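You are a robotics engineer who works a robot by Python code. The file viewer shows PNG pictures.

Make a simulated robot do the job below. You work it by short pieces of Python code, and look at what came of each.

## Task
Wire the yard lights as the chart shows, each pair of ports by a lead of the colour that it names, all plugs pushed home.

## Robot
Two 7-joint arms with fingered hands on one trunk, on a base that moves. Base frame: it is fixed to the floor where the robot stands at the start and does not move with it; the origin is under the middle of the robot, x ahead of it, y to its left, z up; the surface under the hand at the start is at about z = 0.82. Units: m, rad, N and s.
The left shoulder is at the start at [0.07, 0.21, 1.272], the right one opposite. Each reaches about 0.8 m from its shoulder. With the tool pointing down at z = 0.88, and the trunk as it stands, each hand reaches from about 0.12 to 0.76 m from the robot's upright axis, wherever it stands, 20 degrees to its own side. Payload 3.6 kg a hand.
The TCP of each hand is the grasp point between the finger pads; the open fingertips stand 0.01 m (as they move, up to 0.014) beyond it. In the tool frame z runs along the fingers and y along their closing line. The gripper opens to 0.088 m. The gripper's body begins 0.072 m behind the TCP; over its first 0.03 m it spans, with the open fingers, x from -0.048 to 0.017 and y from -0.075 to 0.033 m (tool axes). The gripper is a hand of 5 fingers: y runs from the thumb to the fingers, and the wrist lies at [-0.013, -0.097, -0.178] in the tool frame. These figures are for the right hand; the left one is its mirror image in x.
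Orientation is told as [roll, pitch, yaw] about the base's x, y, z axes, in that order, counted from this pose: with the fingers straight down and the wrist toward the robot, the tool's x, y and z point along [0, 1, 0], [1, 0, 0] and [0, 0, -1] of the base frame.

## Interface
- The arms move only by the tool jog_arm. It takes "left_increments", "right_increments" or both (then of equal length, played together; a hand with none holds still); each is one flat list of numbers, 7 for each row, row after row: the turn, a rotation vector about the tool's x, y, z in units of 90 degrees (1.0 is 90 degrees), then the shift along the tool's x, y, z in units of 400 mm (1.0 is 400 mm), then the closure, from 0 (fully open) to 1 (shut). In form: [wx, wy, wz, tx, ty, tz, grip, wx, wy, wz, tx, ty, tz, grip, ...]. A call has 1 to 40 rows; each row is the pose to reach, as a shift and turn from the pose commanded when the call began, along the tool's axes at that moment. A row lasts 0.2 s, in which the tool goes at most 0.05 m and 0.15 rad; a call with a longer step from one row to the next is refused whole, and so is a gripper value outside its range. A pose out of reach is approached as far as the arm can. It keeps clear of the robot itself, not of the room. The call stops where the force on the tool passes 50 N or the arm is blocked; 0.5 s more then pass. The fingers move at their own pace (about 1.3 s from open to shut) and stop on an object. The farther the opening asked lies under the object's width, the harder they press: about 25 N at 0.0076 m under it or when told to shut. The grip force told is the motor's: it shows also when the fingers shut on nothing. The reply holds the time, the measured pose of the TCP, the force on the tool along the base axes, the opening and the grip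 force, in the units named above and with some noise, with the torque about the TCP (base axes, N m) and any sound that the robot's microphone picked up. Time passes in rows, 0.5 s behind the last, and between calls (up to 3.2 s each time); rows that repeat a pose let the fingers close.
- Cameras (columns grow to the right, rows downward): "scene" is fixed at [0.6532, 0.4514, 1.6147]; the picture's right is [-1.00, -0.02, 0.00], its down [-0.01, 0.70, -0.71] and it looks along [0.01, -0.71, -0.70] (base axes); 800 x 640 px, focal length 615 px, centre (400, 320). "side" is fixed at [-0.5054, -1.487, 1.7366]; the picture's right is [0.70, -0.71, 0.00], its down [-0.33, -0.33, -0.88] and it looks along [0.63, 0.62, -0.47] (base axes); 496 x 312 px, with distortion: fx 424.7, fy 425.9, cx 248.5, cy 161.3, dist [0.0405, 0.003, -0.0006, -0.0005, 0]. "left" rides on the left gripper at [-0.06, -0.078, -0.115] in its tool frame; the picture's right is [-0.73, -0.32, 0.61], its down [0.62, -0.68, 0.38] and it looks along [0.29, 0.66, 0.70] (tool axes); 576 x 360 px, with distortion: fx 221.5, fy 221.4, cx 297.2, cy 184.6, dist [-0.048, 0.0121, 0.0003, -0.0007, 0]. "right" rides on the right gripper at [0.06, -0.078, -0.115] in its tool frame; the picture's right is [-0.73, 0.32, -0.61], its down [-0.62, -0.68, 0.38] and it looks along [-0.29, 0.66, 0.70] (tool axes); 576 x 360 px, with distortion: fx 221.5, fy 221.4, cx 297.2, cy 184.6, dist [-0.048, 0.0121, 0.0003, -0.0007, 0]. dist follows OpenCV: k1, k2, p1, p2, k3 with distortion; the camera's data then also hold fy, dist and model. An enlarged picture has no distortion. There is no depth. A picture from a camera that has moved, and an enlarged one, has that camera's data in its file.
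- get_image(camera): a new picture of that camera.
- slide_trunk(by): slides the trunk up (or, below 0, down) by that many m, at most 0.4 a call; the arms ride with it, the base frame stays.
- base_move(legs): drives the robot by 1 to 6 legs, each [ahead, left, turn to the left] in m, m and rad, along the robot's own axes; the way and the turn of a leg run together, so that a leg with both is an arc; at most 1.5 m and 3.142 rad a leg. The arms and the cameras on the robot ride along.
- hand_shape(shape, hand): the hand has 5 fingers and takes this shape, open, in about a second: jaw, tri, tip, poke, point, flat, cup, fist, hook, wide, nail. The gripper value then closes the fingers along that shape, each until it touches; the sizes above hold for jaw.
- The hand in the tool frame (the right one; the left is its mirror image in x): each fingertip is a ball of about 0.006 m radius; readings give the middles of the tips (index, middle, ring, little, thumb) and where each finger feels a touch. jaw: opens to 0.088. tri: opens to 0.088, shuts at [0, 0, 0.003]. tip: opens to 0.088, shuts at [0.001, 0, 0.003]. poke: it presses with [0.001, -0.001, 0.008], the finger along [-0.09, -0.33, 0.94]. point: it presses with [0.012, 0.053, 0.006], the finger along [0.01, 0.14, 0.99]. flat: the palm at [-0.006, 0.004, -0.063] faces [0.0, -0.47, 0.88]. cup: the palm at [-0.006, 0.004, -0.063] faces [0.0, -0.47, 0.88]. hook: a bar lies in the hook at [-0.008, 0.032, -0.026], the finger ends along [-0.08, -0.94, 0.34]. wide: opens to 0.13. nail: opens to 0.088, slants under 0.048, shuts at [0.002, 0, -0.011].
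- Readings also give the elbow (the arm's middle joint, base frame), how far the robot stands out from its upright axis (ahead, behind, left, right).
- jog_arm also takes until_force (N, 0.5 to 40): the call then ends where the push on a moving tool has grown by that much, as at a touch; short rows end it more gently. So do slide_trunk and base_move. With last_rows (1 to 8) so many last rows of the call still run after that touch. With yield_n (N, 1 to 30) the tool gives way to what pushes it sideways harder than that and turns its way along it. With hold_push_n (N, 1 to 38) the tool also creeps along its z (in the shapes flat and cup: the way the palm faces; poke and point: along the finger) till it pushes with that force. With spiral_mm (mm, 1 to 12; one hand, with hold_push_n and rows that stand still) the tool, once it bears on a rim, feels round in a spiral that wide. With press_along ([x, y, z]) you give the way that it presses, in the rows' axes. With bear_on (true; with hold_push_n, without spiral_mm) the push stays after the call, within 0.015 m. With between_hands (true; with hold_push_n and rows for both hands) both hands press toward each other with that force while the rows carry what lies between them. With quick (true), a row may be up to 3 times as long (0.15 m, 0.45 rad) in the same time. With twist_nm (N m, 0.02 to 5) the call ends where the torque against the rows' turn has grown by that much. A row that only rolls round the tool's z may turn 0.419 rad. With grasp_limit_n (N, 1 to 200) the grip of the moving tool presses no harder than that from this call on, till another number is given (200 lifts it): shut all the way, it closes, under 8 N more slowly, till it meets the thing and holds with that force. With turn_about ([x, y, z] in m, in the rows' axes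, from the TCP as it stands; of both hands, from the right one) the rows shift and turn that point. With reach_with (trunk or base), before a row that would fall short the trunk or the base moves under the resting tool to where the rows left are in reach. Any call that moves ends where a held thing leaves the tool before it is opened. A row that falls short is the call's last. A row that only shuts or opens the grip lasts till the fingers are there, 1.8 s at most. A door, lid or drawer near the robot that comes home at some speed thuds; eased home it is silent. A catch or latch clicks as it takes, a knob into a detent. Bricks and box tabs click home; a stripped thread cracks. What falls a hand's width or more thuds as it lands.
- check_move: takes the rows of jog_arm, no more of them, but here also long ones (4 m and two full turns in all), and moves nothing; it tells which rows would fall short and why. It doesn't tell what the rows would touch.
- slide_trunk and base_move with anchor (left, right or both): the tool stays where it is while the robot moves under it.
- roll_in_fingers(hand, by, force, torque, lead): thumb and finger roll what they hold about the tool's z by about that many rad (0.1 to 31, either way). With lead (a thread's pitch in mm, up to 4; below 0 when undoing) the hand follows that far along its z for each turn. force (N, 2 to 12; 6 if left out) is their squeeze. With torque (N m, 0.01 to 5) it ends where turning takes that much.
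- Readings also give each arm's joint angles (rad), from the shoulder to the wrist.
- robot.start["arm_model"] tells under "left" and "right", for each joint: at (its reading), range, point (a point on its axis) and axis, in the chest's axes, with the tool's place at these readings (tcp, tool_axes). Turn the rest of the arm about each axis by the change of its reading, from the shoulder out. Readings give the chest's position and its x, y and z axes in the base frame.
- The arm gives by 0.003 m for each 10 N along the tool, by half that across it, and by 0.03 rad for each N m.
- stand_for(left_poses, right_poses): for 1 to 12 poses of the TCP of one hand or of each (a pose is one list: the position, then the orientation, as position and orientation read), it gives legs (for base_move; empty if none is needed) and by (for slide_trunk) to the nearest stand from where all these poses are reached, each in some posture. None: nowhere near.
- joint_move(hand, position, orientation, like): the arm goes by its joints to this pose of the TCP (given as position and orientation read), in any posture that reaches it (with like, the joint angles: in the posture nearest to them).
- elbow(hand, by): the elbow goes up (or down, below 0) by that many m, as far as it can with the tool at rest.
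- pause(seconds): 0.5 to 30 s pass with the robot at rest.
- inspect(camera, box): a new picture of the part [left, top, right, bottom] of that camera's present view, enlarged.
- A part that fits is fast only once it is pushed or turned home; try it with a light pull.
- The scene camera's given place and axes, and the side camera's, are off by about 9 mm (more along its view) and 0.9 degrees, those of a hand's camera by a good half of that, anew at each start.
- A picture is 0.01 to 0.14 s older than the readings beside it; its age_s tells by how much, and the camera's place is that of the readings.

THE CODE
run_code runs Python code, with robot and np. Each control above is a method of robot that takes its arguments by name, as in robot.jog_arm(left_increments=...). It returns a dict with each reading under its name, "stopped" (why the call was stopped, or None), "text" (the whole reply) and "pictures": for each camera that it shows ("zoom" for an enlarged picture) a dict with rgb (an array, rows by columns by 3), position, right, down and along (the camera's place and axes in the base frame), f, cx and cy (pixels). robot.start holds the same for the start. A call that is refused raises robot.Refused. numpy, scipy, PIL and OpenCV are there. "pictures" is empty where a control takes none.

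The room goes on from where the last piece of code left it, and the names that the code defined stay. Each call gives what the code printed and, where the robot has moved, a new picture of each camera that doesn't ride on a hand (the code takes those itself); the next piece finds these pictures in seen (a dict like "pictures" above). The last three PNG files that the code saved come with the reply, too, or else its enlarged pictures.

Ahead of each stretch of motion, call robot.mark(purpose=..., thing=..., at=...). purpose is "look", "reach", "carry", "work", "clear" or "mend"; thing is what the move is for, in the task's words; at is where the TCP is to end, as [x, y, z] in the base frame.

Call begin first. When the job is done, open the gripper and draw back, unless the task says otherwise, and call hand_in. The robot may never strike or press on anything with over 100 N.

Request:
begin()

```text
The code runs in /workdir/runs/start0.
t: 0.0
left_position: [0.5171, 0.0032, 1.164]
left_orientation: [0.002, 0.0, -0.001]
left_wrist_force: [0.3, 0.5, 0.4]
left_moment: [-0.02, 0.02, 0.0]
left_opening: 0.0876
left_grip_force: 0.1
left_shape: jaw
left_fingertips: [[-0.0048, 0.0489, 0.0019], [0.0081, 0.0502, 0.0032], [0.0229, 0.0501, 0.0001], [0.0367, 0.0483, -0.0169], [0.0003, -0.0495, 0.0012]]
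left_joint angles: [1.897, 0.391, -1.712, 1.862, 1.206, -1.412, 1.524]
left_elbow: [0.351, 0.2979, 1.3616]
right_position: [0.3465, -0.4522, 1.1206]
right_orientation: [0.001, 0.003, 0.0]
right_wrist_force: [0.3, -0.3, 0.4]
right_moment: [0.0, 0.01, -0.03]
right_opening: 0.0874
right_grip_force: 0.1
right_shape: jaw
right_fingertips: [[0.0048, 0.0491, 0.002], [-0.0091, 0.0507, 0.0032], [-0.0225, 0.0509, -0.0005], [-0.036, 0.0485, -0.0162], [-0.0001, -0.0503, 0.0012]]
right_joint angles: [0.136, 2.541, -0.857, 2.257, 0.38, 0.129, 1.765]
right_elbow: [0.0551, -0.4017, 1.5132]
trunk travel left (down, up): [-0.808, 0.132]
robot x, y, heading: [-0.0008, -0.0019, -0.002]
stands out: [0.581, 0.267, 0.357, 0.508]
chest position: [0.0026, -0.0021, 1.2723]
chest axes: [[1.0, 0.0, -0.0021], [0.0, 1.0, 0.0012], [0.0021, -0.0012, 1.0]]
at 0 s; pictures: scene, side
```

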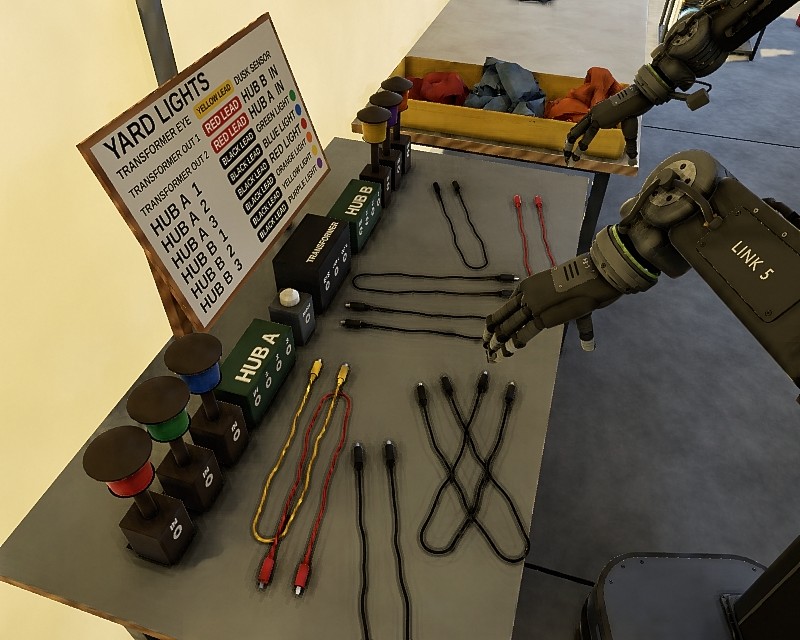

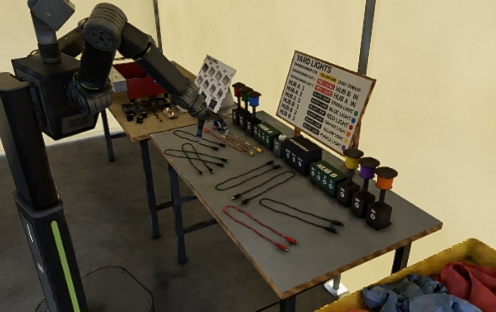

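```python
import numpy as np, cv2
from PIL import Image
print(robot.start.keys())
def save(p,name):
    Image.fromarray(np.asarray(p['rgb']).astype(np.uint8)).save(name)
r=robot.inspect(camera='scene',box=[70,0,340,340]); z1=r['pictures']['zoom']; save(z1,'a.png'); print({k:v for k,v in z1.items() if k!='rgb'}, z1['rgb'].shape)
l=robot.get_image(camera='left')['pictures']['left']; save(l,'b.png')
rr=robot.get_image(camera='right')['pictures']['right']; save(rr,'c.png')
print({k:v for k,v in l.items() if k!='rgb'})
print({k:v for k,v in rr.items() if k!='rgb'})
print(robot.start['arm_model'])
```

```text
dict_keys(['stopped', 'text', 't', 'left_position', 'left_orientation', 'left_wrist_force', 'left_moment', 'left_opening', 'left_grip_force', 'left_shape', 'left_fingertips', 'left_joint angles', 'left_elbow', 'right_position', 'right_orientation', 'right_wrist_force', 'right_moment', 'right_opening', 'right_grip_force', 'right_shape', 'right_fingertips', 'right_joint angles', 'right_elbow', 'trunk travel left (down, up)', 'robot x, y, heading', 'stands out', 'chest position', 'chest axes', 'pictures', 'arm_model'])
{'position': array([0.6532, 0.4514, 1.6147]), 'right': array([-0.9998, -0.0174,  0.    ]), 'down': array([-0.0122,  0.6999, -0.7142]), 'along': array([ 0.0125, -0.7141, -0.7   ]), 'f': 1158.1, 'cx': 752.9, 'cy': 602.4, 'age_s': 0.06} (640, 800, 3)
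{'position': array([ 0.4373, -0.0562,  1.2794]), 'right': array([-0.3225, -0.7255, -0.608 ]), 'down': array([-0.6822,  0.6234, -0.3821]), 'along': array([ 0.6563,  0.2915, -0.6959]), 'f': 221.5, 'cx': 297.2, 'cy': 184.6, 'fy': 221.4, 'dist': array([-0.048 ,  0.0121,  0.0003, -0.0007,  0.    ]), 'model': 'radial', 'age_s': 0.016}
{'position': array([ 0.2677, -0.3924,  1.2358]), 'right': array([ 0.3235, -0.7254,  0.6076]), 'down': array([-0.6817, -0.624 , -0.382 ]), 'along': array([ 0.6562, -0.2906, -0.6964]), 'f': 221.5, 'cx': 297.2, 'cy': 184.6, 'fy': 221.4, 'dist': array([-0.048 ,  0.0121,  0.0003, -0.0007,  0.    ]), 'model': 'radial', 'age_s': 0.032}
{'left': {'at': [1.89665, 0.39026, -1.71199, 1.86227, 1.2062, -1.41215, 1.5228], 'range': [[-1.15192, 2.96706], [-0.40143, 2.56563], [-2.56563, 2.56563], [0.03491, 2.51327], [-2.86234, 2.86234], [-1.41372, 1.41372], [-3.00197, 3.00197]], 'point': [[0.0673, 0.1438, 0.0001], [0.0673, 0.2118, 0.0], [0.1479, 0.2468, 0.0274], [0.3476, 0.3019, 0.091], [0.3878, 0.2129, 0.0902], [0.4142, 0.0176, 0.0712], [0.4474, 0.0175, 0.0274]], 'axis': [[0.0, -1.0, 0.0012], [-0.3221, 0.0011, 0.9467], [-0.8755, -0.3807, -0.2975], [0.2682, 0.1291, -0.9547], [-0.1333, 0.9864, 0.096], [-0.7958, -0.0488, -0.6036], [-0.6044, 0.001, 0.7967]], 'slides': [False, False, False, False, False, False, False], 'tcp': [0.5116, 0.0048, -0.1063], 'tool_axes': [[-0.0001, 1.0, -0.0013], [1.0, 0.0001, 0.0032], [0.0032, -0.0013, -1.0]]}, 'right': {'at': [0.13579, 2.5419, -0.85765, 2.25584, 0.38083, 0.12881, 1.76435], 'range': [[-1.15192, 2.96706], [-0.40143, 2.56563], [-2.56563, 2.56563], [0.03491, 2.51327], [-2.86234, 2.86234], [-1.41372, 1.41372], [-3.00197, 3.00197]], 'point': [[0.0673, -0.1409, 0.0005], [0.0673, -0.2088, 0.0005], [0.0569, -0.2607, 0.0758], [0.0531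, -0.3998, 0.2419], [0.1212, -0.4359, 0.182], [0.2438, -0.4611, 0.0286], [0.2771, -0.4612, -0.0153]], 'axis': [[0.0, -1.0, 0.0012], [-0.9905, -0.0002, -0.1374], [-0.1134, -0.5634, 0.8184], [0.6984, 0.5407, 0.469], [0.619, -0.1273, -0.775], [0.7819, 0.1929, 0.5928], [0.6044, -0.0012, -0.7967]], 'slides': [False, False, False, False, False, False, False], 'tcp': [0.3413, -0.4488, -0.149], 'tool_axes': [[0.0003, 1.0, -0.0013], [1.0, -0.0003, 0.0032], [0.0032, -0.0013, -1.0]]}}
at 0 s; pictures: a.png, b.png, c.png
```

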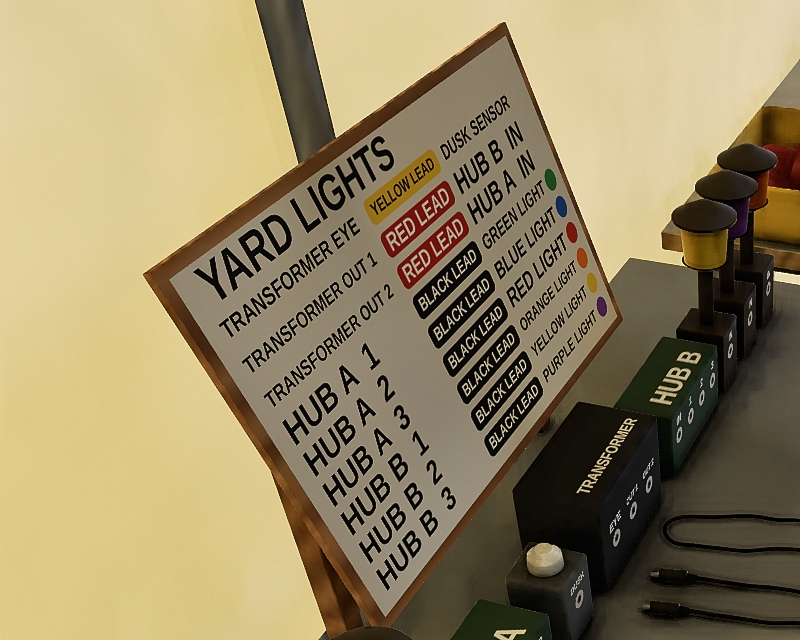

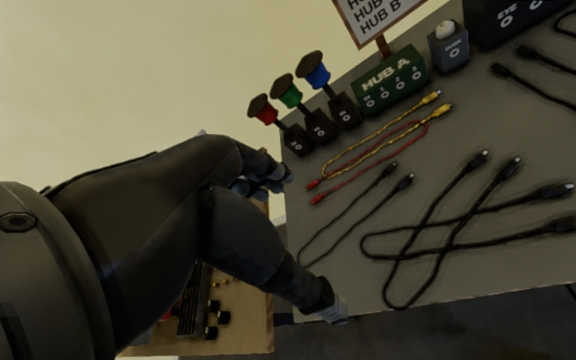

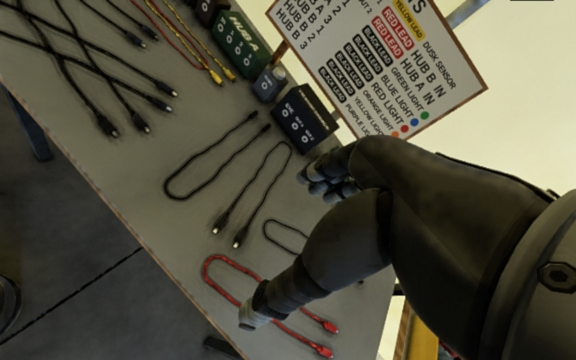

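```python
Z={}
def zoom(cam,box,name):
    r=robot.inspect(camera=cam,box=box); z=r['pictures']['zoom']; save(z,name+'.png'); Z[name]=z
    return z
zoom('scene',[80,300,330,580],'s1')
zoom('scene',[240,160,420,360],'s2')
zoom('scene',[330,60,460,220],'s3')
```

```text
at 0 s; pictures: s1.png, s2.png, s3.png
```

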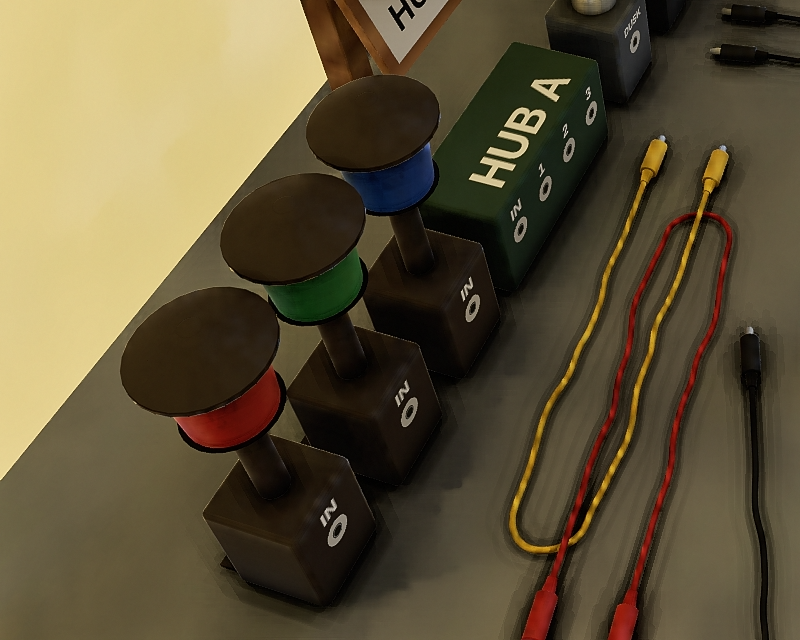

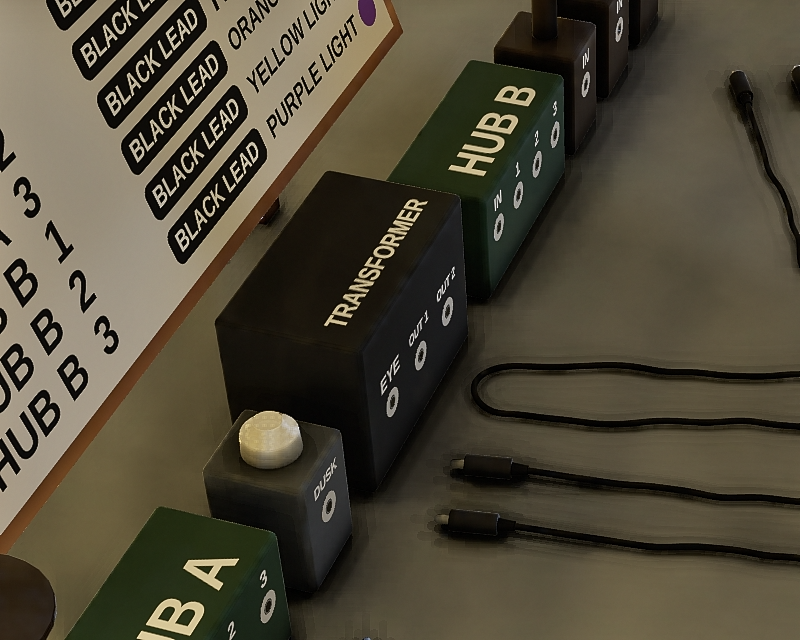

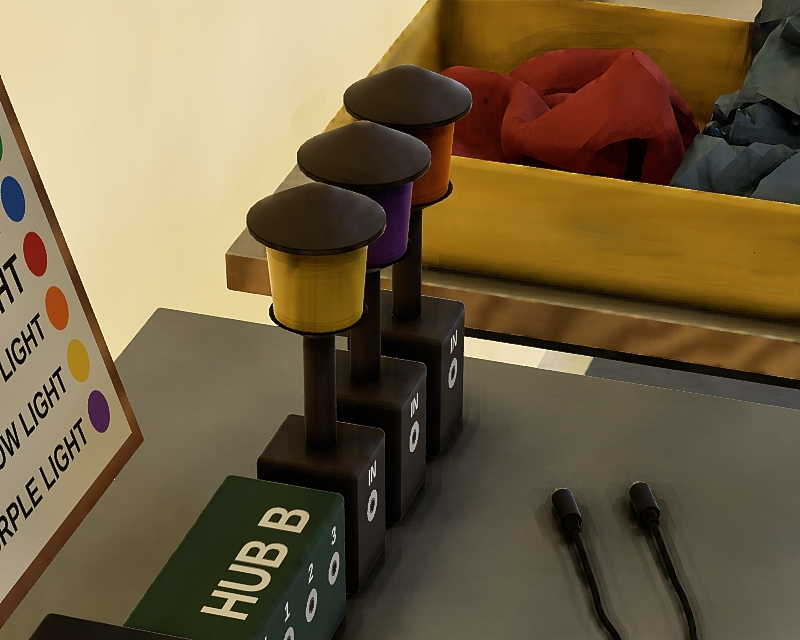

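```python
zoom('scene',[230,340,420,620],'s4')
zoom('scene',[390,350,560,580],'s5')
zoom('scene',[330,160,580,360],'s6')
```

```text
at 0 s; pictures: s4.png, s5.png, s6.png
```

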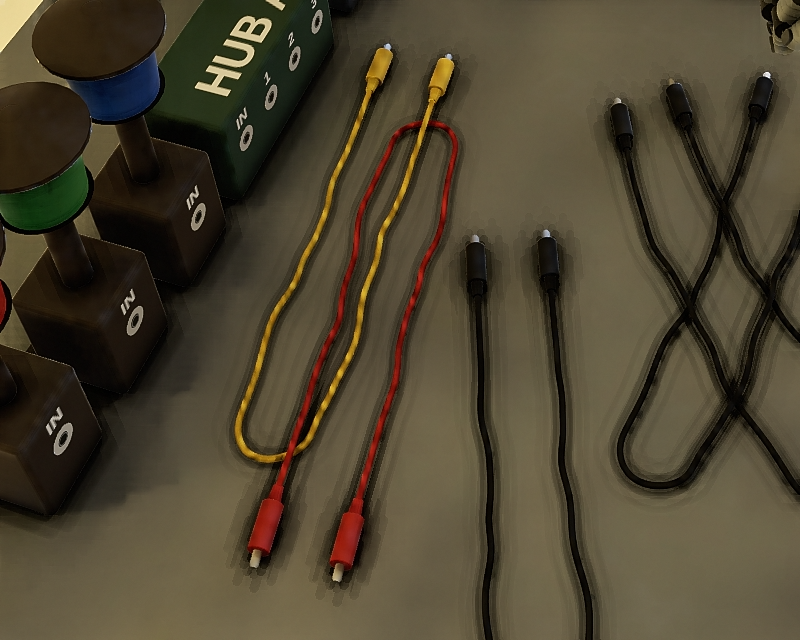

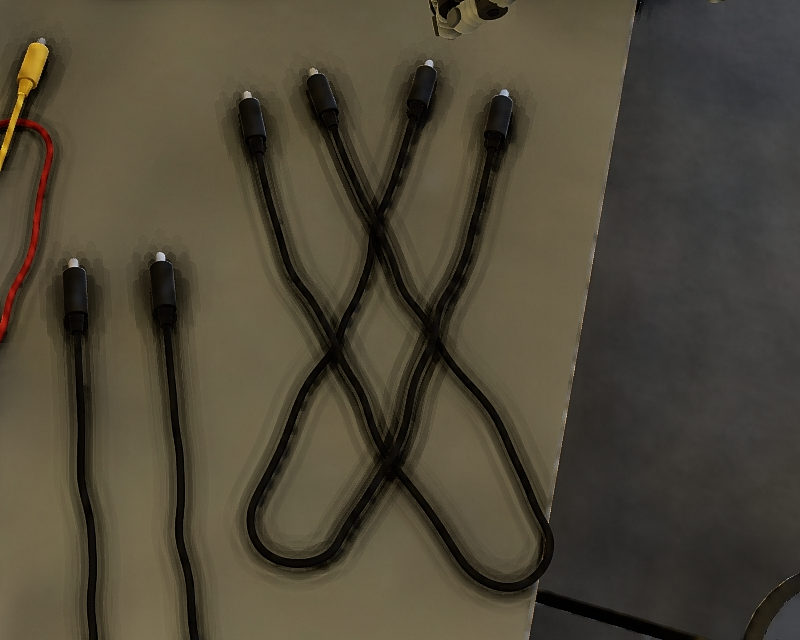

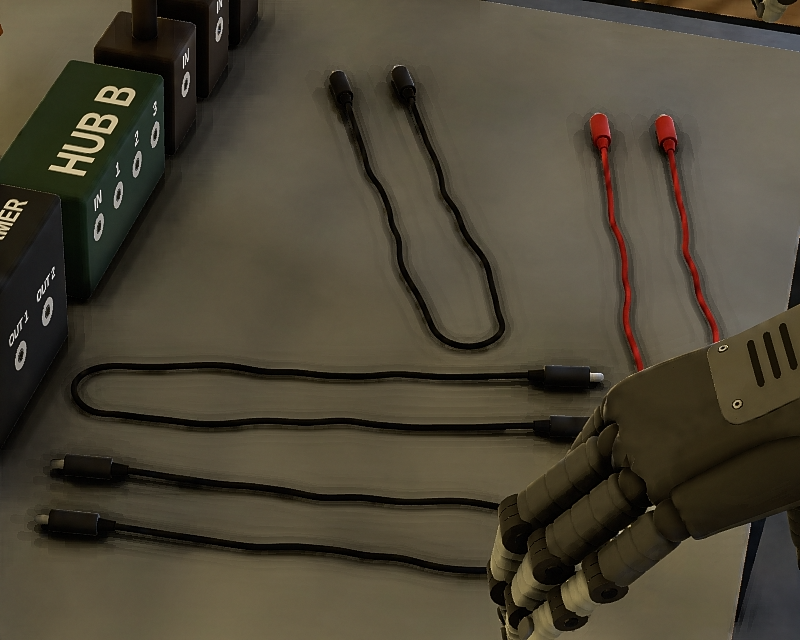

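```python
zoom('left',[270,30,480,170],'l1')
zoom('right',[180,0,350,160],'r1')
zoom('side',[220,70,410,240],'d1')
for k in ['l1','r1','d1']: print({a:b for a,b in Z[k].items() if a!='rgb'},Z[k]['rgb'].shape)
```

```text
{'position': array([ 0.4373, -0.0562,  1.2794]), 'right': array([-0.3225, -0.7255, -0.608 ]), 'down': array([-0.6822,  0.6234, -0.3821]), 'along': array([ 0.6563,  0.2915, -0.6959]), 'f': 539.8, 'cx': 88.6, 'cy': 394.1, 'age_s': 0.016} (358, 576, 3)
{'position': array([ 0.2677, -0.3924,  1.2358]), 'right': array([ 0.3235, -0.7254,  0.6076]), 'down': array([-0.6817, -0.624 , -0.382 ]), 'along': array([ 0.6562, -0.2906, -0.6964]), 'f': 474.8, 'cx': 359.6, 'cy': 411.1, 'age_s': 0.032} (358, 576, 3)
{'position': array([-0.5054, -1.487 ,  1.7366]), 'right': array([ 0.7041, -0.7101,  0.    ]), 'down': array([-0.3339, -0.3311, -0.8825]), 'along': array([ 0.6267,  0.6214, -0.4703]), 'f': 782.1, 'cx': 126.1, 'cy': 167.1, 'age_s': 0.083} (312, 496, 3)
at 0 s; pictures: l1.png, r1.png, d1.png
```

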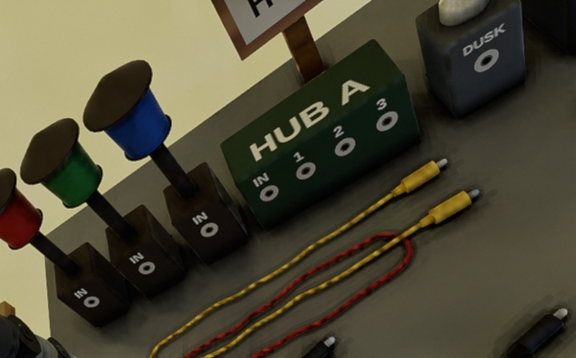

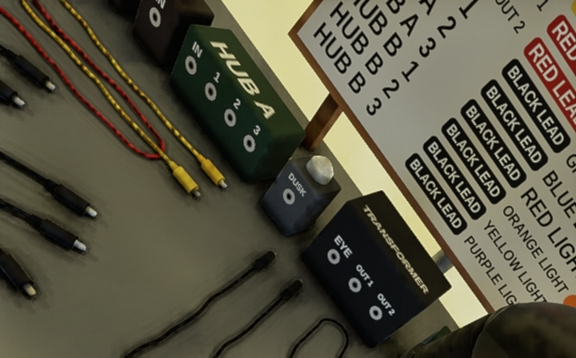

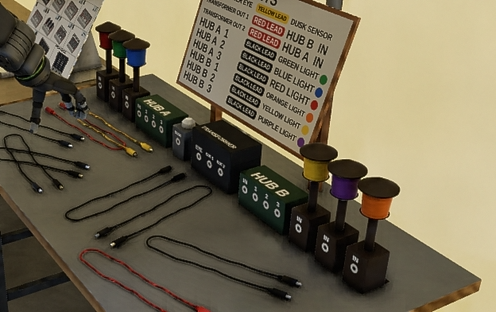

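```python
def ray(p,u,v):
    if 'dist' in p and p.get('dist') is not None:
        K=np.array([[p['f'],0,p['cx']],[0,p.get('fy',p['f']),p['cy']],[0,0,1]])
        x,y=cv2.undistortPoints(np.array([[[u,v]]],float),K,np.array(p['dist'],float))[0,0]
    else:
        x=(u-p['cx'])/p['f']; y=(v-p['cy'])/p['f']
    d=np.array(p['right'])*x+np.array(p['down'])*y+np.array(p['along'])
    return np.array(p['position'],float), d/np.linalg.norm(d)
def proj(p,X):
    X=np.array(X,float)-p['position']
    x=X@p['right']; y=X@p['down']; z=X@p['along']
    x=x/z;y=y/z
    if 'dist' in p and p.get('dist') is not None:
        k1,k2,p1,p2,k3=p['dist']; r2=x*x+y*y; g=1+k1*r2+k2*r2*r2+k3*r2**3
        x,y=x*g+2*p1*x*y+p2*(r2+2*x*x), y*g+p1*(r2+2*y*y)+2*p2*x*y
        return np.stack([p['f']*x+p['cx'],p.get('fy',p['f'])*y+p['cy']],-1)
    return np.stack([p['f']*x+p['cx'],p['f']*y+p['cy']],-1)
def tri(obs):
    A=np.zeros((3,3));b=np.zeros(3)
    for o,d in obs:
        M=np.eye(3)-np.outer(d,d);A+=M;b+=M@o
    X=np.linalg.solve(A,b)
    return X,[np.linalg.norm(np.cross(X-o,d)) for o,d in obs]
def onz(p,u,v,z):
    o,d=ray(p,u,v); return o+d*(z-o[2])/d[2]
O={
'red':{'s1':(337,529),'l1':(92,302),'d1':None},
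'green':{'s1':(409,411),'l1':(146,268)},
'blue':{'s1':(473,308),'l1':(209,229),'r1':(155,17)},
'AIN':{'s1':(520,229),'l1':(269,192),'r1':(191,65)},
'A1':{'s1':(545,188),'l1':(306,170),'r1':(210,91)},
'A2':{'s1':(569,149),'l1':(345,146),'r1':(230,117)},
'A3':{'s1':(591,112),'l1':(387,121),'r1':(250,143)},
'dusk':{'s2':(329,506),'l1':(486,60),'r1':(289,196)},
'eye':{'s2':(392,401),'r1':(334,256),'d1':(199,157)},
'out1':{'s2':(420,355),'r1':(355,285),'d1':(210,164)},
'out2':{'s2':(447,311),'r1':(376,313),'d1':(222,171)},
'BIN':{'s2':(499,227),'d1':(244,189)},
'B1':{'s2':(518,194),'d1':(255,197)},
'B2':{'s2':(537,163),'d1':(266,205)},
'B3':{'s2':(555,134),'d1':(277,213)},
'yellow':{'s3':(372,505),'d1':(298,227)},
'purple':{'s3':(414,436),'d1':(325,247)},
'orange':{'s3':(452,373),'d1':(354,268)},
}
P0={}
for k,o in O.items():
    X,e=tri([ray(Z[c],*uv) for c,uv in o.items() if uv])
    P0[k]=X; print(k,X.round(4),np.round(e,4))
```

```text
red [0.9567 0.0686 0.8475] [0.0042 0.0042]
green [ 0.9337 -0.0093  0.848 ] [0.0048 0.0048]
blue [ 0.9029 -0.0816  0.8584] [0.0062 0.0105 0.0058]
AIN [ 0.8841 -0.1476  0.8581] [0.007  0.0111 0.0057]
A1 [ 0.8726 -0.1841  0.8582] [0.0073 0.0114 0.0058]
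A2 [ 0.8617 -0.221   0.8585] [0.0078 0.0113 0.0053]
A3 [ 0.8513 -0.2582  0.8581] [0.008  0.0109 0.005 ]
dusk [ 0.8281 -0.3351  0.8579] [0.0092 0.0117 0.0046]
eye [ 0.8106 -0.4214  0.8576] [0.0091 0.0024 0.0107]
out1 [ 0.7983 -0.4653  0.8575] [0.0099 0.0036 0.0123]
out2 [ 0.7863 -0.5096  0.8579] [0.0115 0.0044 0.0144]
BIN [ 0.7602 -0.5939  0.8587] [0.011 0.011]
B1 [ 0.75   -0.6321  0.8578] [0.011 0.011]
B2 [ 0.7393 -0.6694  0.8572] [0.0112 0.0112]
B3 [ 0.7287 -0.7055  0.8567] [0.0114 0.0114]
yellow [ 0.7103 -0.7698  0.8575] [0.0126 0.0126]
purple [ 0.6878 -0.8486  0.8557] [0.0126 0.0126]
orange [ 0.666  -0.9261  0.8542] [0.013 0.013]
at 0 s; pictures: none, as the robot has not moved
```

```python
FULL={c:robot.get_image(camera=c)['pictures'][c] for c in ['scene','side','left','right']}
from scipy.spatial.transform import Rotation as Rot
from scipy.optimize import least_squares
def zoom_at(cam,uv,half):
    W,H=FULL[cam]['rgb'].shape[1],FULL[cam]['rgb'].shape[0]
    hw=half*W/H
    box=[int(round(uv[0]-hw)),int(round(uv[1]-half)),int(round(uv[0]+hw)),int(round(uv[1]+half))]
    dx=max(0,-box[0])-max(0,box[2]-W); dy=max(0,-box[1])-max(0,box[3]-H)
    box=[box[0]+dx,box[1]+dy,box[2]+dx,box[3]+dy]
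    return robot.inspect(camera=cam,box=box)['pictures']['zoom']
cam_of={'s':'scene','l':'left','r':'right','d':'side'}
tiles=[];RAW={}
for k,o in O.items():
    for cam in ['scene','left','right','side']:
        c=[c for c in o if cam_of[c[0]]==cam and o[c]]
        if c:
            oo,d=ray(Z[c[0]],*o[c[0]]); Xg=oo+d
        else:
            Xg=P0[k]
        uv=proj(FULL[cam],Xg)
        H,W=FULL[cam]['rgb'].shape[:2]
        if not(5<uv[0]<W-5 and 5<uv[1]<H-5): continue
        z=zoom_at(cam,uv,H/12)
        q=proj(z,Xg)
        RAW[(k,cam)]=(z,q)
def crop(z,q,h=40,s=1.5):
    M=np.array([[s,0,h*s-q[0]*s],[0,s,h*s-q[1]*s]])
    return cv2.warpAffine(np.asarray(z['rgb']).astype(np.uint8),M,(int(2*h*s),int(2*h*s)),flags=cv2.INTER_CUBIC)
def sheet(items,ncol,name):
    th,tw=items[0].shape[:2]
    nrow=(len(items)+ncol-1)//ncol
    im=np.zeros((nrow*th,ncol*tw,3),np.uint8)
    for i,t in enumerate(items): im[i//ncol*th:(i//ncol+1)*th,i%ncol*tw:(i%ncol+1)*tw]=t
    Image.fromarray(im).save(name)
tiles=[]
for (k,cam),(z,q) in RAW.items():
    t=crop(z,q); cv2.putText(t,k+' '+cam[:3],(2,10),0,0.4,(255,255,0),1); cv2.circle(t,(60,60),1,(255,0,0),-1); tiles.append(t)
sheet(tiles,10,'a.png')
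```

```text
at 0 s; pictures: a.png
```

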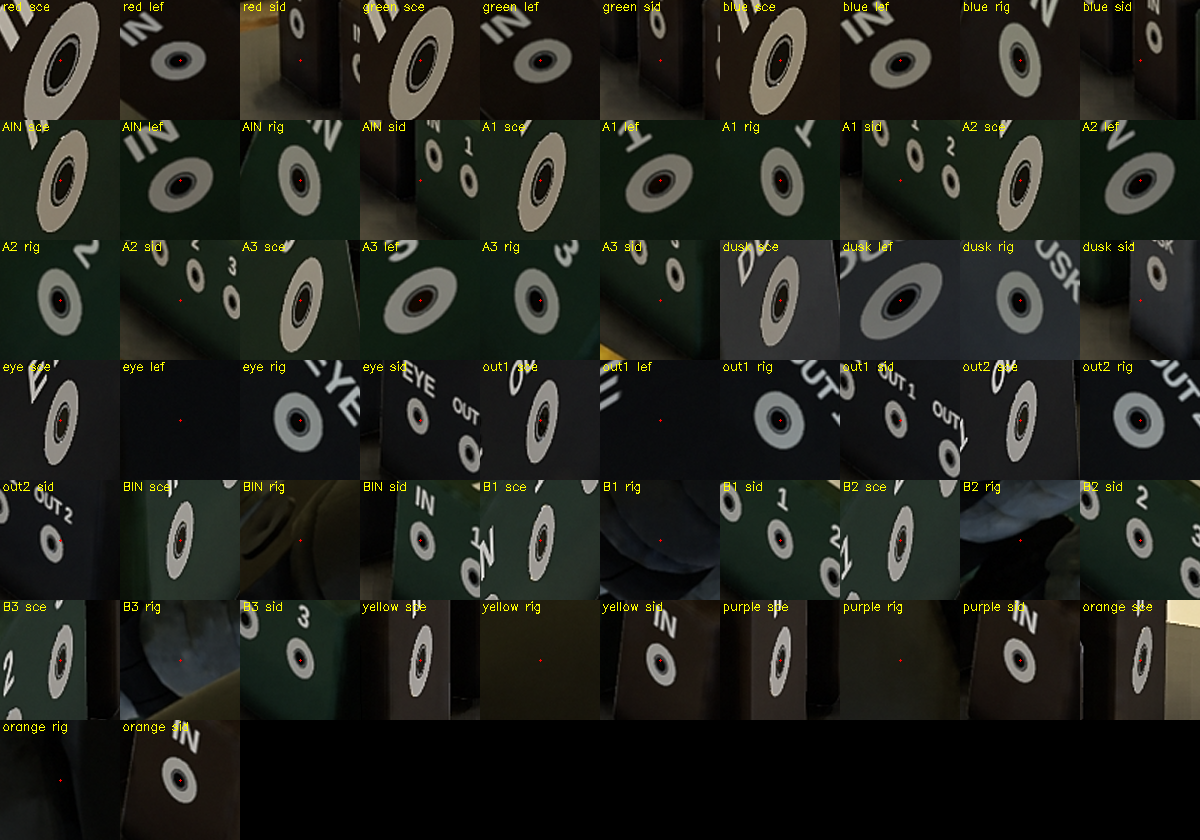

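```python
def rings(z,minA=30,maxA=30000):
    g=cv2.cvtColor(np.asarray(z['rgb']).astype(np.uint8),cv2.COLOR_RGB2GRAY)
    return g
def find_ring(z,q,h=45,up=4):
    g=np.asarray(z['rgb']).astype(np.float32).min(axis=2)
    M=np.array([[up,0,h*up-q[0]*up],[0,up,h*up-q[1]*up]])
    t=cv2.warpAffine(g,M,(2*h*up,2*h*up),flags=cv2.INTER_CUBIC,borderMode=cv2.BORDER_REPLICATE)
    t=cv2.GaussianBlur(t,(0,0),up*0.5)
    th=(np.percentile(t,99.3)+np.percentile(t,35))/2
    cs,hi=cv2.findContours((t>th).astype(np.uint8),cv2.RETR_CCOMP,cv2.CHAIN_APPROX_NONE)
    best=None
    for i,c in enumerate(cs):
        if hi[0][i][3]>=0 or hi[0][i][2]<0 or len(c)<40: continue
        if c.min()<=0 or c.max()>=2*h*up-1: continue
        e=cv2.fitEllipse(c); A=np.pi*e[1][0]*e[1][1]/4
        if abs(cv2.contourArea(c)/A-1)>0.04: continue
        cc=np.array(e[0]); d=np.linalg.norm(cc-h*up)
        if best is None or d<best[0]: best=(d,(cc-h*up)/up+q,np.array(e[1])/up,e[2])
    return best
OBS=[]
shift={'red':(-2,-24),'green':(-2,-24),'blue':(9,-17),'AIN':(9,-17),'A1':(10,-17),'A2':(10,-17),'A3':(10,-17),'dusk':(10,-17)}
for (k,cam),(z,q) in RAW.items():
    if cam=='right' and k in('BIN','B1','B2','B3','yellow','purple','orange'): continue
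    if cam=='left' and k in('eye','out1'):
        b=find_ring(z,q,h=150,up=2)
    else:
        if cam=='side' and k in shift: q=q+shift[k]
        b=find_ring(z,q,h=60 if cam=='scene' else 45)
    if b is None: print('none',k,cam); continue
    o,d=ray(z,*b[1]); OBS.append((k,cam,z,b[1]))
    dist=np.linalg.norm(P0[k]-o); 
    print(k,cam,(b[1]-q).round(1),(b[2]*((P0[k]-o)@z['along'])/z['f']*1000).round(1))
```

```text
red scene [0.7 3.4] [ 7.9 20.1]
red left [-1.5  0.1] [12.7 18.5]
red side [-0.3 -0.7] [ 7.6 18.3]
green scene [0.7 2.7] [ 7.7 19.3]
green left [1.6 0.3] [13.3 18.7]
green side [ 0.1 -0.9] [ 7.8 18.2]
blue scene [-1.3  0.4] [ 7.3 18.6]
blue left [0.1 2.1] [13.4 19.1]
blue right [-0.4 -0.3] [12.3 24. ]
blue side [0.2 1.6] [ 8.1 18.4]
AIN scene [1.5 0.7] [ 7.  18.3]
AIN left [0.3 3. ] [13.5 20.2]
AIN right [-0.6 -0.1] [12.8 23. ]
AIN side [-0.1  0.5] [ 7.7 17.4]
A1 scene [1.1 1.1] [ 6.8 18.2]
A1 left [-0.8  2. ] [13.5 21. ]
A1 right [1.2 0.9] [13.1 22.4]
A1 side [-0.2  0.4] [ 7.7 17.7]
A2 scene [-0.2  2. ] [ 6.8 18.1]
A2 left [-0.4  1.9] [13.5 21.8]
A2 right [-0.5  1.1] [13.3 21.7]
A2 side [-0.   0.4] [ 8.2 17.9]
A3 scene [0.8 2.9] [ 6.6 18.1]
A3 left [-0.   0.1] [13.3 22.9]
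A3 right [-2.4  0.5] [13.4 21.1]
A3 side [-0.2 -0.1] [ 8.7 18.3]
dusk scene [-0.3  0.7] [ 6.1 17.8]
dusk left [0.8 0.6] [12.9 25.4]
dusk right [-0.5  1.4] [13.8 19.9]
dusk side [ 1.  -0.9] [ 9.3 18.6]
eye scene [0.7 1.5] [ 5.9 17.9]
eye left [ 79. -39.] [12.9 30. ]
eye right [-1.4  1.1] [14.6 19.2]
eye side [-1.9 -2.8] [ 9.2 18.1]
out1 scene [1.2 0.8] [ 5.7 17.9]
out1 left [-84.6  63. ] [12.2 28.5]
out1 right [-0.8 -0.1] [14.9 18.8]
out1 side [-3.  -0.7] [ 9.5 18.2]
out2 scene [0.8 0.5] [ 5.6 17.9]
out2 right [-1.  -0.2] [15.1 18.5]
out2 side [-5.9  2.2] [ 9.8 18.2]
BIN scene [-0.3 -0. ] [ 5.3 18. ]
BIN side [1.4 0.3] [10.1 18.2]
B1 scene [0.7 1.5] [ 5.1 18.1]
B1 side [-0.1 -0.9] [10.2 18.3]
B2 scene [0.1 2.4] [ 5.1 18.2]
B2 side [-0.7 -1.6] [10.3 18.3]
B3 scene [0.2 1.1] [ 5.  18.3]
B3 side [-0.1 -1.4] [10.6 18.5]
yellow scene [0.3 0.4] [ 4.8 18.5]
yellow side [0.3 2.7] [10.9 18.5]
purple scene [0. 1.] [ 4.6 18.6]
purple side [-0.5 -0. ] [11.  18.5]
orange scene [ 1.2 -0.4] [ 4.2 18.5]
orange side [-0.7 -0.2] [11.4 18.8]
at 0 s; pictures: none, as the robot has not moved
```

```python
CAMS=['scene','side','left','right']
CORR={c:np.zeros(6) for c in CAMS}
def fix(p,cam,corr=None):
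    c=CORR[cam] if corr is None else corr
    R=np.array([p['right'],p['down'],p['along']],float).T
    U,_,Vt=np.linalg.svd(R); R=U@Vt
    R2=R@Rot.from_rotvec(c[:3]).as_matrix()
    q=dict(p); q['position']=np.array(p['position'],float)+R@c[3:]
    q['right'],q['down'],q['along']=R2[:,0],R2[:,1],R2[:,2]
    return q
names=list(P0)
OBS=[o for o in OBS if not(o[1]=='left' and o[0] in('out1',))]
def ba(x):
    C={c:x[6*i:6*i+6] for i,c in enumerate(CAMS)}
    Pn={k:x[24+3*i:27+3*i] for i,k in enumerate(names)}
    res=[]
    for k,cam,z,uv in OBS:
        q=fix(z,cam,C[cam]); res+=list((proj(q,Pn[k])-uv)/0.7)
    for c in CAMS:
        s=1 if c in('scene','side') else 0.55
        res+=list(C[c][:3]/(np.radians(0.9)*s/1.5)); res+=list(C[c][3:]/(np.array([.005,.005,.009])*s))
    zs=np.array([Pn[k][2] for k in names]); res+=list((zs-zs.mean())/0.0003)
    return np.array(res)
x0=np.concatenate([np.zeros(24)]+[P0[k] for k in names])
s=least_squares(ba,x0,loss='soft_l1')
for i,c in enumerate(CAMS): CORR[c]=s.x[6*i:6*i+6]; print(c,np.degrees(CORR[c][:3]).round(2),(CORR[c][3:]*1000).round(1))
P={k:s.x[24+3*i:27+3*i] for i,k in enumerate(names)}
print('rms',np.sqrt(np.mean(ba(s.x)[:2*len(OBS)]**2)))
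A=np.array([P[k] for k in names]); m=A.mean(0); _,_,Vt=np.linalg.svd(A[:,:2]-m[:2]); wv=Vt[0]*np.sign(Vt[0][1]); uv_=np.array([wv[1],-wv[0]])
TH=np.arctan2(uv_[1],uv_[0]); print('yaw',np.degrees(TH))
U_=np.array([*uv_,0]);W_=np.array([*wv,0])
for k in names: print(k,P[k].round(4),'u,w',round(P[k]@U_,4),round(P[k]@W_,4))
def ortho(p,z,u0=0.3,u1=1.05,w0=-0.85,w1=0.65,s=800):
    uu,ww=np.meshgrid(u1-np.arange(int((u1-u0)*s))/s,w1-np.arange(int((w1-w0)*s))/s,indexing='ij')
    X=uu[...,None]*U_+ww[...,None]*W_+np.array([0,0,z])
    q=proj(p,X).astype(np.float32)
    im=cv2.remap(np.asarray(p['rgb']).astype(np.uint8),q[...,0],q[...,1],cv2.INTER_CUBIC)
    im[((X-p['position'])@p['along'])<0.02]=0
    for u in np.arange(np.ceil(u0*10)/10,u1,0.1):
        y=int((u1-u)*s); cv2.line(im,(0,y),(12,y),(0,255,255),1); cv2.putText(im,'%.1f'%u,(14,y+4),0,0.4,(0,255,255),1)
    for w in np.arange(np.ceil(w0*10)/10,w1,0.1):
        x=int((w1-w)*s); cv2.line(im,(x,0),(x,12),(0,255,255),1); cv2.putText(im,'%.1f'%w,(x-12,24),0,0.4,(0,255,255),1)
    return im
Image.fromarray(ortho(fix(FULL['scene'],'scene'),0.825)).save('a.png')
Image.fromarray(ortho(fix(FULL['left'],'left'),0.825)).save('b.png')
Image.fromarray(ortho(fix(FULL['right'],'right'),0.825)).save('c.png')
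```

```text
scene [ 0.64  0.2  -0.19] [ 1.9 -1.7 -3.3]
side [-0.29 -0.2   0.49] [-2.1  0.4  1.6]
left [-0.31 -0.29 -0.18] [-0.8  0.4  3.4]
right [-0.17  0.22  0.11] [1.2 0.6 2.5]
rms 0.1279902016741866
yaw -16.2778506025647
red [0.9443 0.0697 0.8622] u,w 0.887 0.3316
green [ 0.9219 -0.0075  0.8622] u,w 0.887 0.2512
blue [ 0.8993 -0.0846  0.8622] u,w 0.887 0.1709
AIN [ 0.8801 -0.1501  0.8622] u,w 0.887 0.1026
A1 [ 0.8694 -0.1868  0.8622] u,w 0.8869 0.0644
A2 [ 0.8588 -0.2234  0.8622] u,w 0.8869 0.0263
A3 [ 0.8481 -0.2601  0.8622] u,w 0.887 -0.0119
dusk [ 0.8256 -0.3373  0.8621] u,w 0.887 -0.0924
eye [ 0.7993 -0.4269  0.8622] u,w 0.8869 -0.1858
out1 [ 0.7867 -0.4704  0.8621] u,w 0.887 -0.231
out2 [ 0.774  -0.5138  0.8622] u,w 0.887 -0.2763
BIN [ 0.7478 -0.6035  0.8622] u,w 0.887 -0.3697
B1 [ 0.7371 -0.6404  0.8622] u,w 0.887 -0.4081
B2 [ 0.7264 -0.6768  0.8621] u,w 0.887 -0.4461
B3 [ 0.7157 -0.7135  0.8622] u,w 0.887 -0.4843
yellow [ 0.6965 -0.7791  0.8622] u,w 0.8869 -0.5527
purple [ 0.674  -0.8562  0.8622] u,w 0.8869 -0.633
orange [ 0.6514 -0.9335  0.8622] u,w 0.8869 -0.7135
at 0 s; pictures: a.png, b.png, c.png
```

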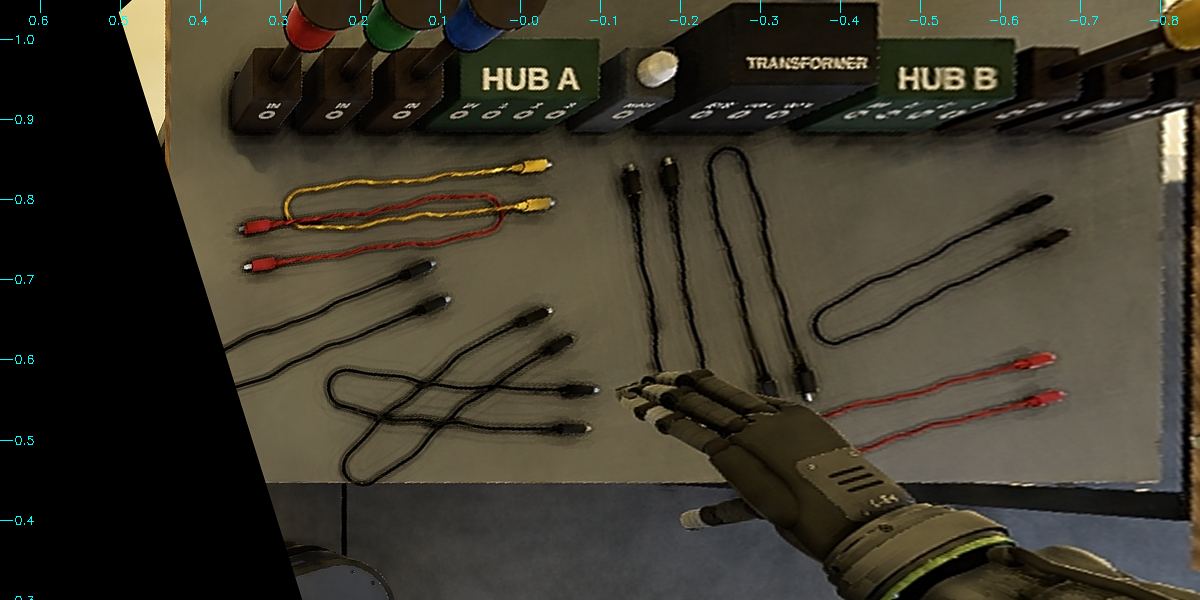

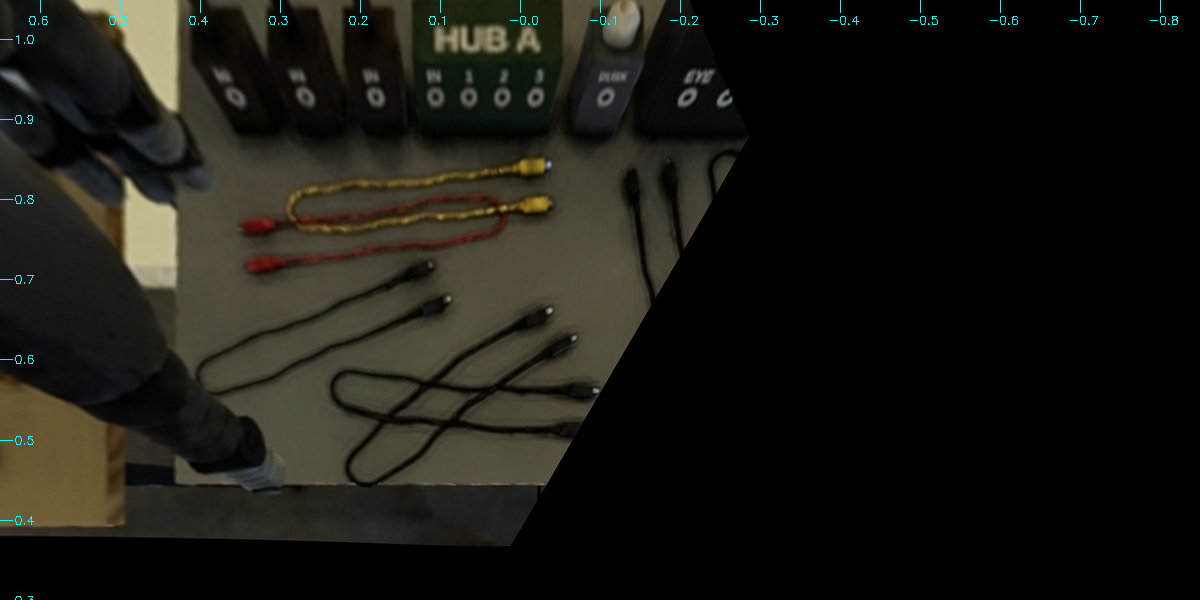

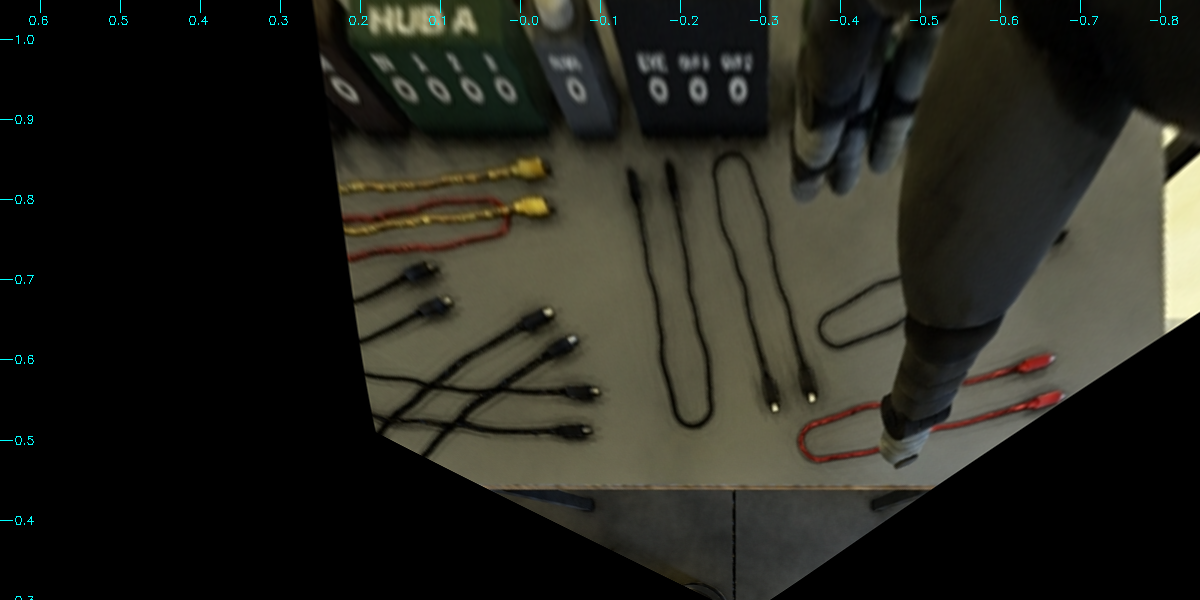

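```python
zoom('side',[0,0,496,312],'d0')
im=cv2.resize(np.asarray(FULL['side']['rgb']).astype(np.uint8),None,fx=2.5,fy=2.5,interpolation=cv2.INTER_CUBIC); im=(255*(im/255.)**0.65).astype(np.uint8); Image.fromarray(im).save('a.png')
zoom('scene',[480,380,800,640],'s7'); im=(255*(np.asarray(Z['s7']['rgb'])/255.)**0.65).astype(np.uint8); Image.fromarray(im).save('b.png')
zoom('scene',[230,530,360,634],'s8')
```

```text
at 0 s; pictures: s7.png, b.png, s8.png
```

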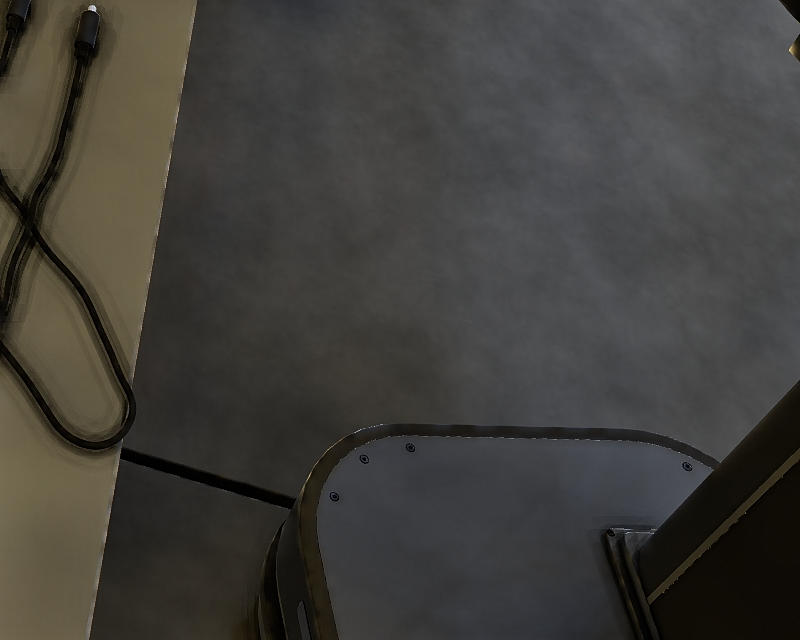

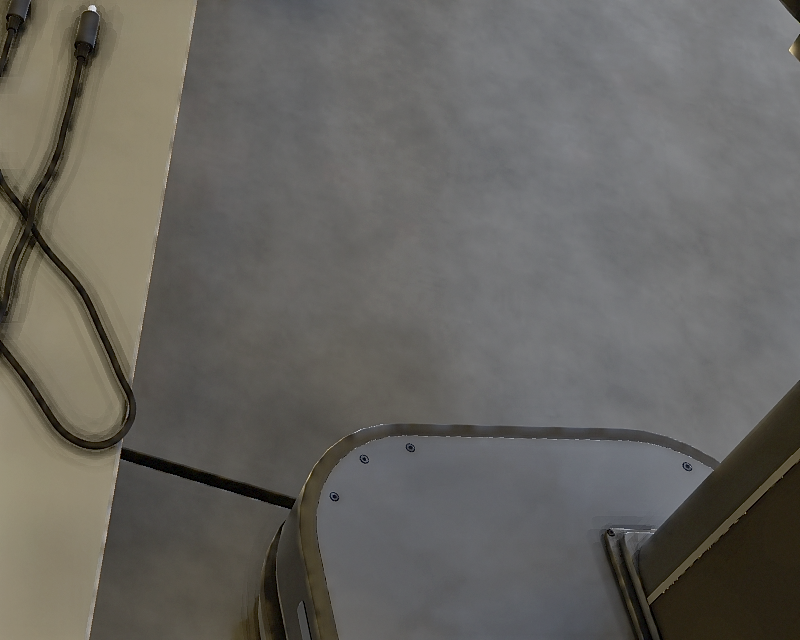

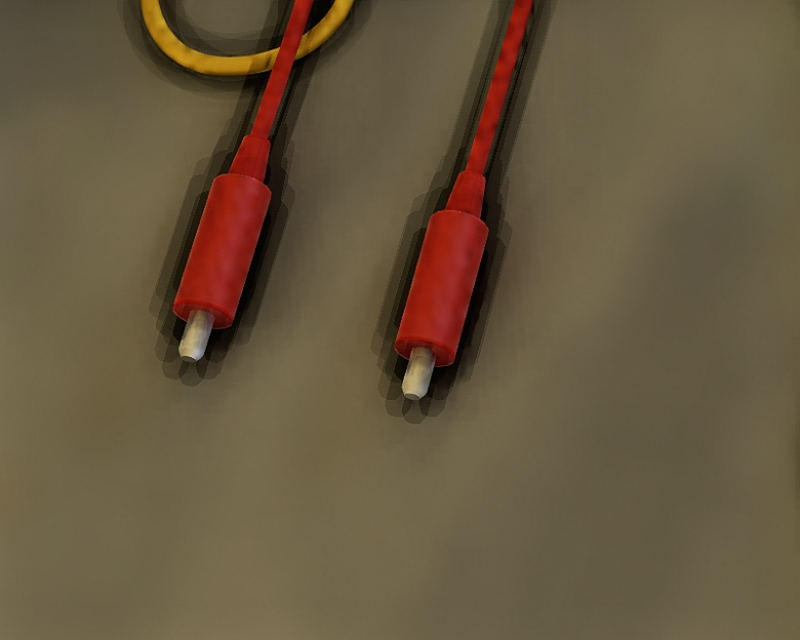

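```python
def T(X): X=np.asarray(X); return np.stack([X@U_,X@W_,X[...,2]],-1)
def B(u,w,z): return u*U_+w*W_+np.array([0,0,z])
z=fix(Z['s8'],'scene')
pts={'tip':(412,396),'front':(425,352),'back':(459,226),'boot':(472,178),'L':(409,290),'R':(474,290),'pl':(405,375),'pr':(432,375),'cl':(486,100),'cr':(508,100)}
q={k:onz(z,*v,0.828) for k,v in pts.items()}
for a,b in [('tip','front'),('front','back'),('back','boot'),('L','R'),('pl','pr'),('cl','cr')]: print(a,b,np.linalg.norm(q[a]-q[b]).round(4))
z=fix(Z['s7'],'scene')
for zz in (0.25,0.3,0.35):
    print(zz,[onz(z,*v,zz).round(3) for v in [(300,500),(500,425),(610,530),(640,560)]])
sd=fix(FULL['side'],'side')
for v in [(182,262),(157,238),(115,160)]: print('leg',T(onz(sd,*v,0)).round(3))
for v in [(282,295),(442,226),(152,134)]: print('corner',T(onz(sd,*v,0.82)).round(3))
im=cv2.resize(np.asarray(FULL['side']['rgb']).astype(np.uint8),None,fx=2.5,fy=2.5,interpolation=cv2.INTER_CUBIC); im=(255*(im/255.)**0.65).astype(np.uint8); Image.fromarray(im).save('a.png')
```

```text
tip front 0.0091
front back 0.0269
back boot 0.0106
L R 0.0136
pl pr 0.0056
cl cr 0.0048
0.25 [array([ 0.217, -0.138,  0.25 ]), array([ 0.014, -0.213,  0.25 ]), array([-0.055, -0.117,  0.25 ]), array([-0.072, -0.091,  0.25 ])]
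0.3 [array([ 0.233, -0.117,  0.3  ]), array([ 0.037, -0.188,  0.3  ]), array([-0.029, -0.096,  0.3  ]), array([-0.045, -0.071,  0.3  ])]
0.35 [array([ 0.248, -0.095,  0.35 ]), array([ 0.06 , -0.164,  0.35 ]), array([-0.003, -0.075,  0.35 ]), array([-0.019, -0.051,  0.35 ])]
leg [0.519 0.346 0.   ]
leg [0.461 0.64  0.   ]
leg [0.486 1.853 0.   ]
corner [ 0.44  -0.829  0.82 ]
corner [ 1.102 -0.833  0.82 ]
corner [0.458 0.429 0.82 ]
at 0 s; pictures: a.png
```

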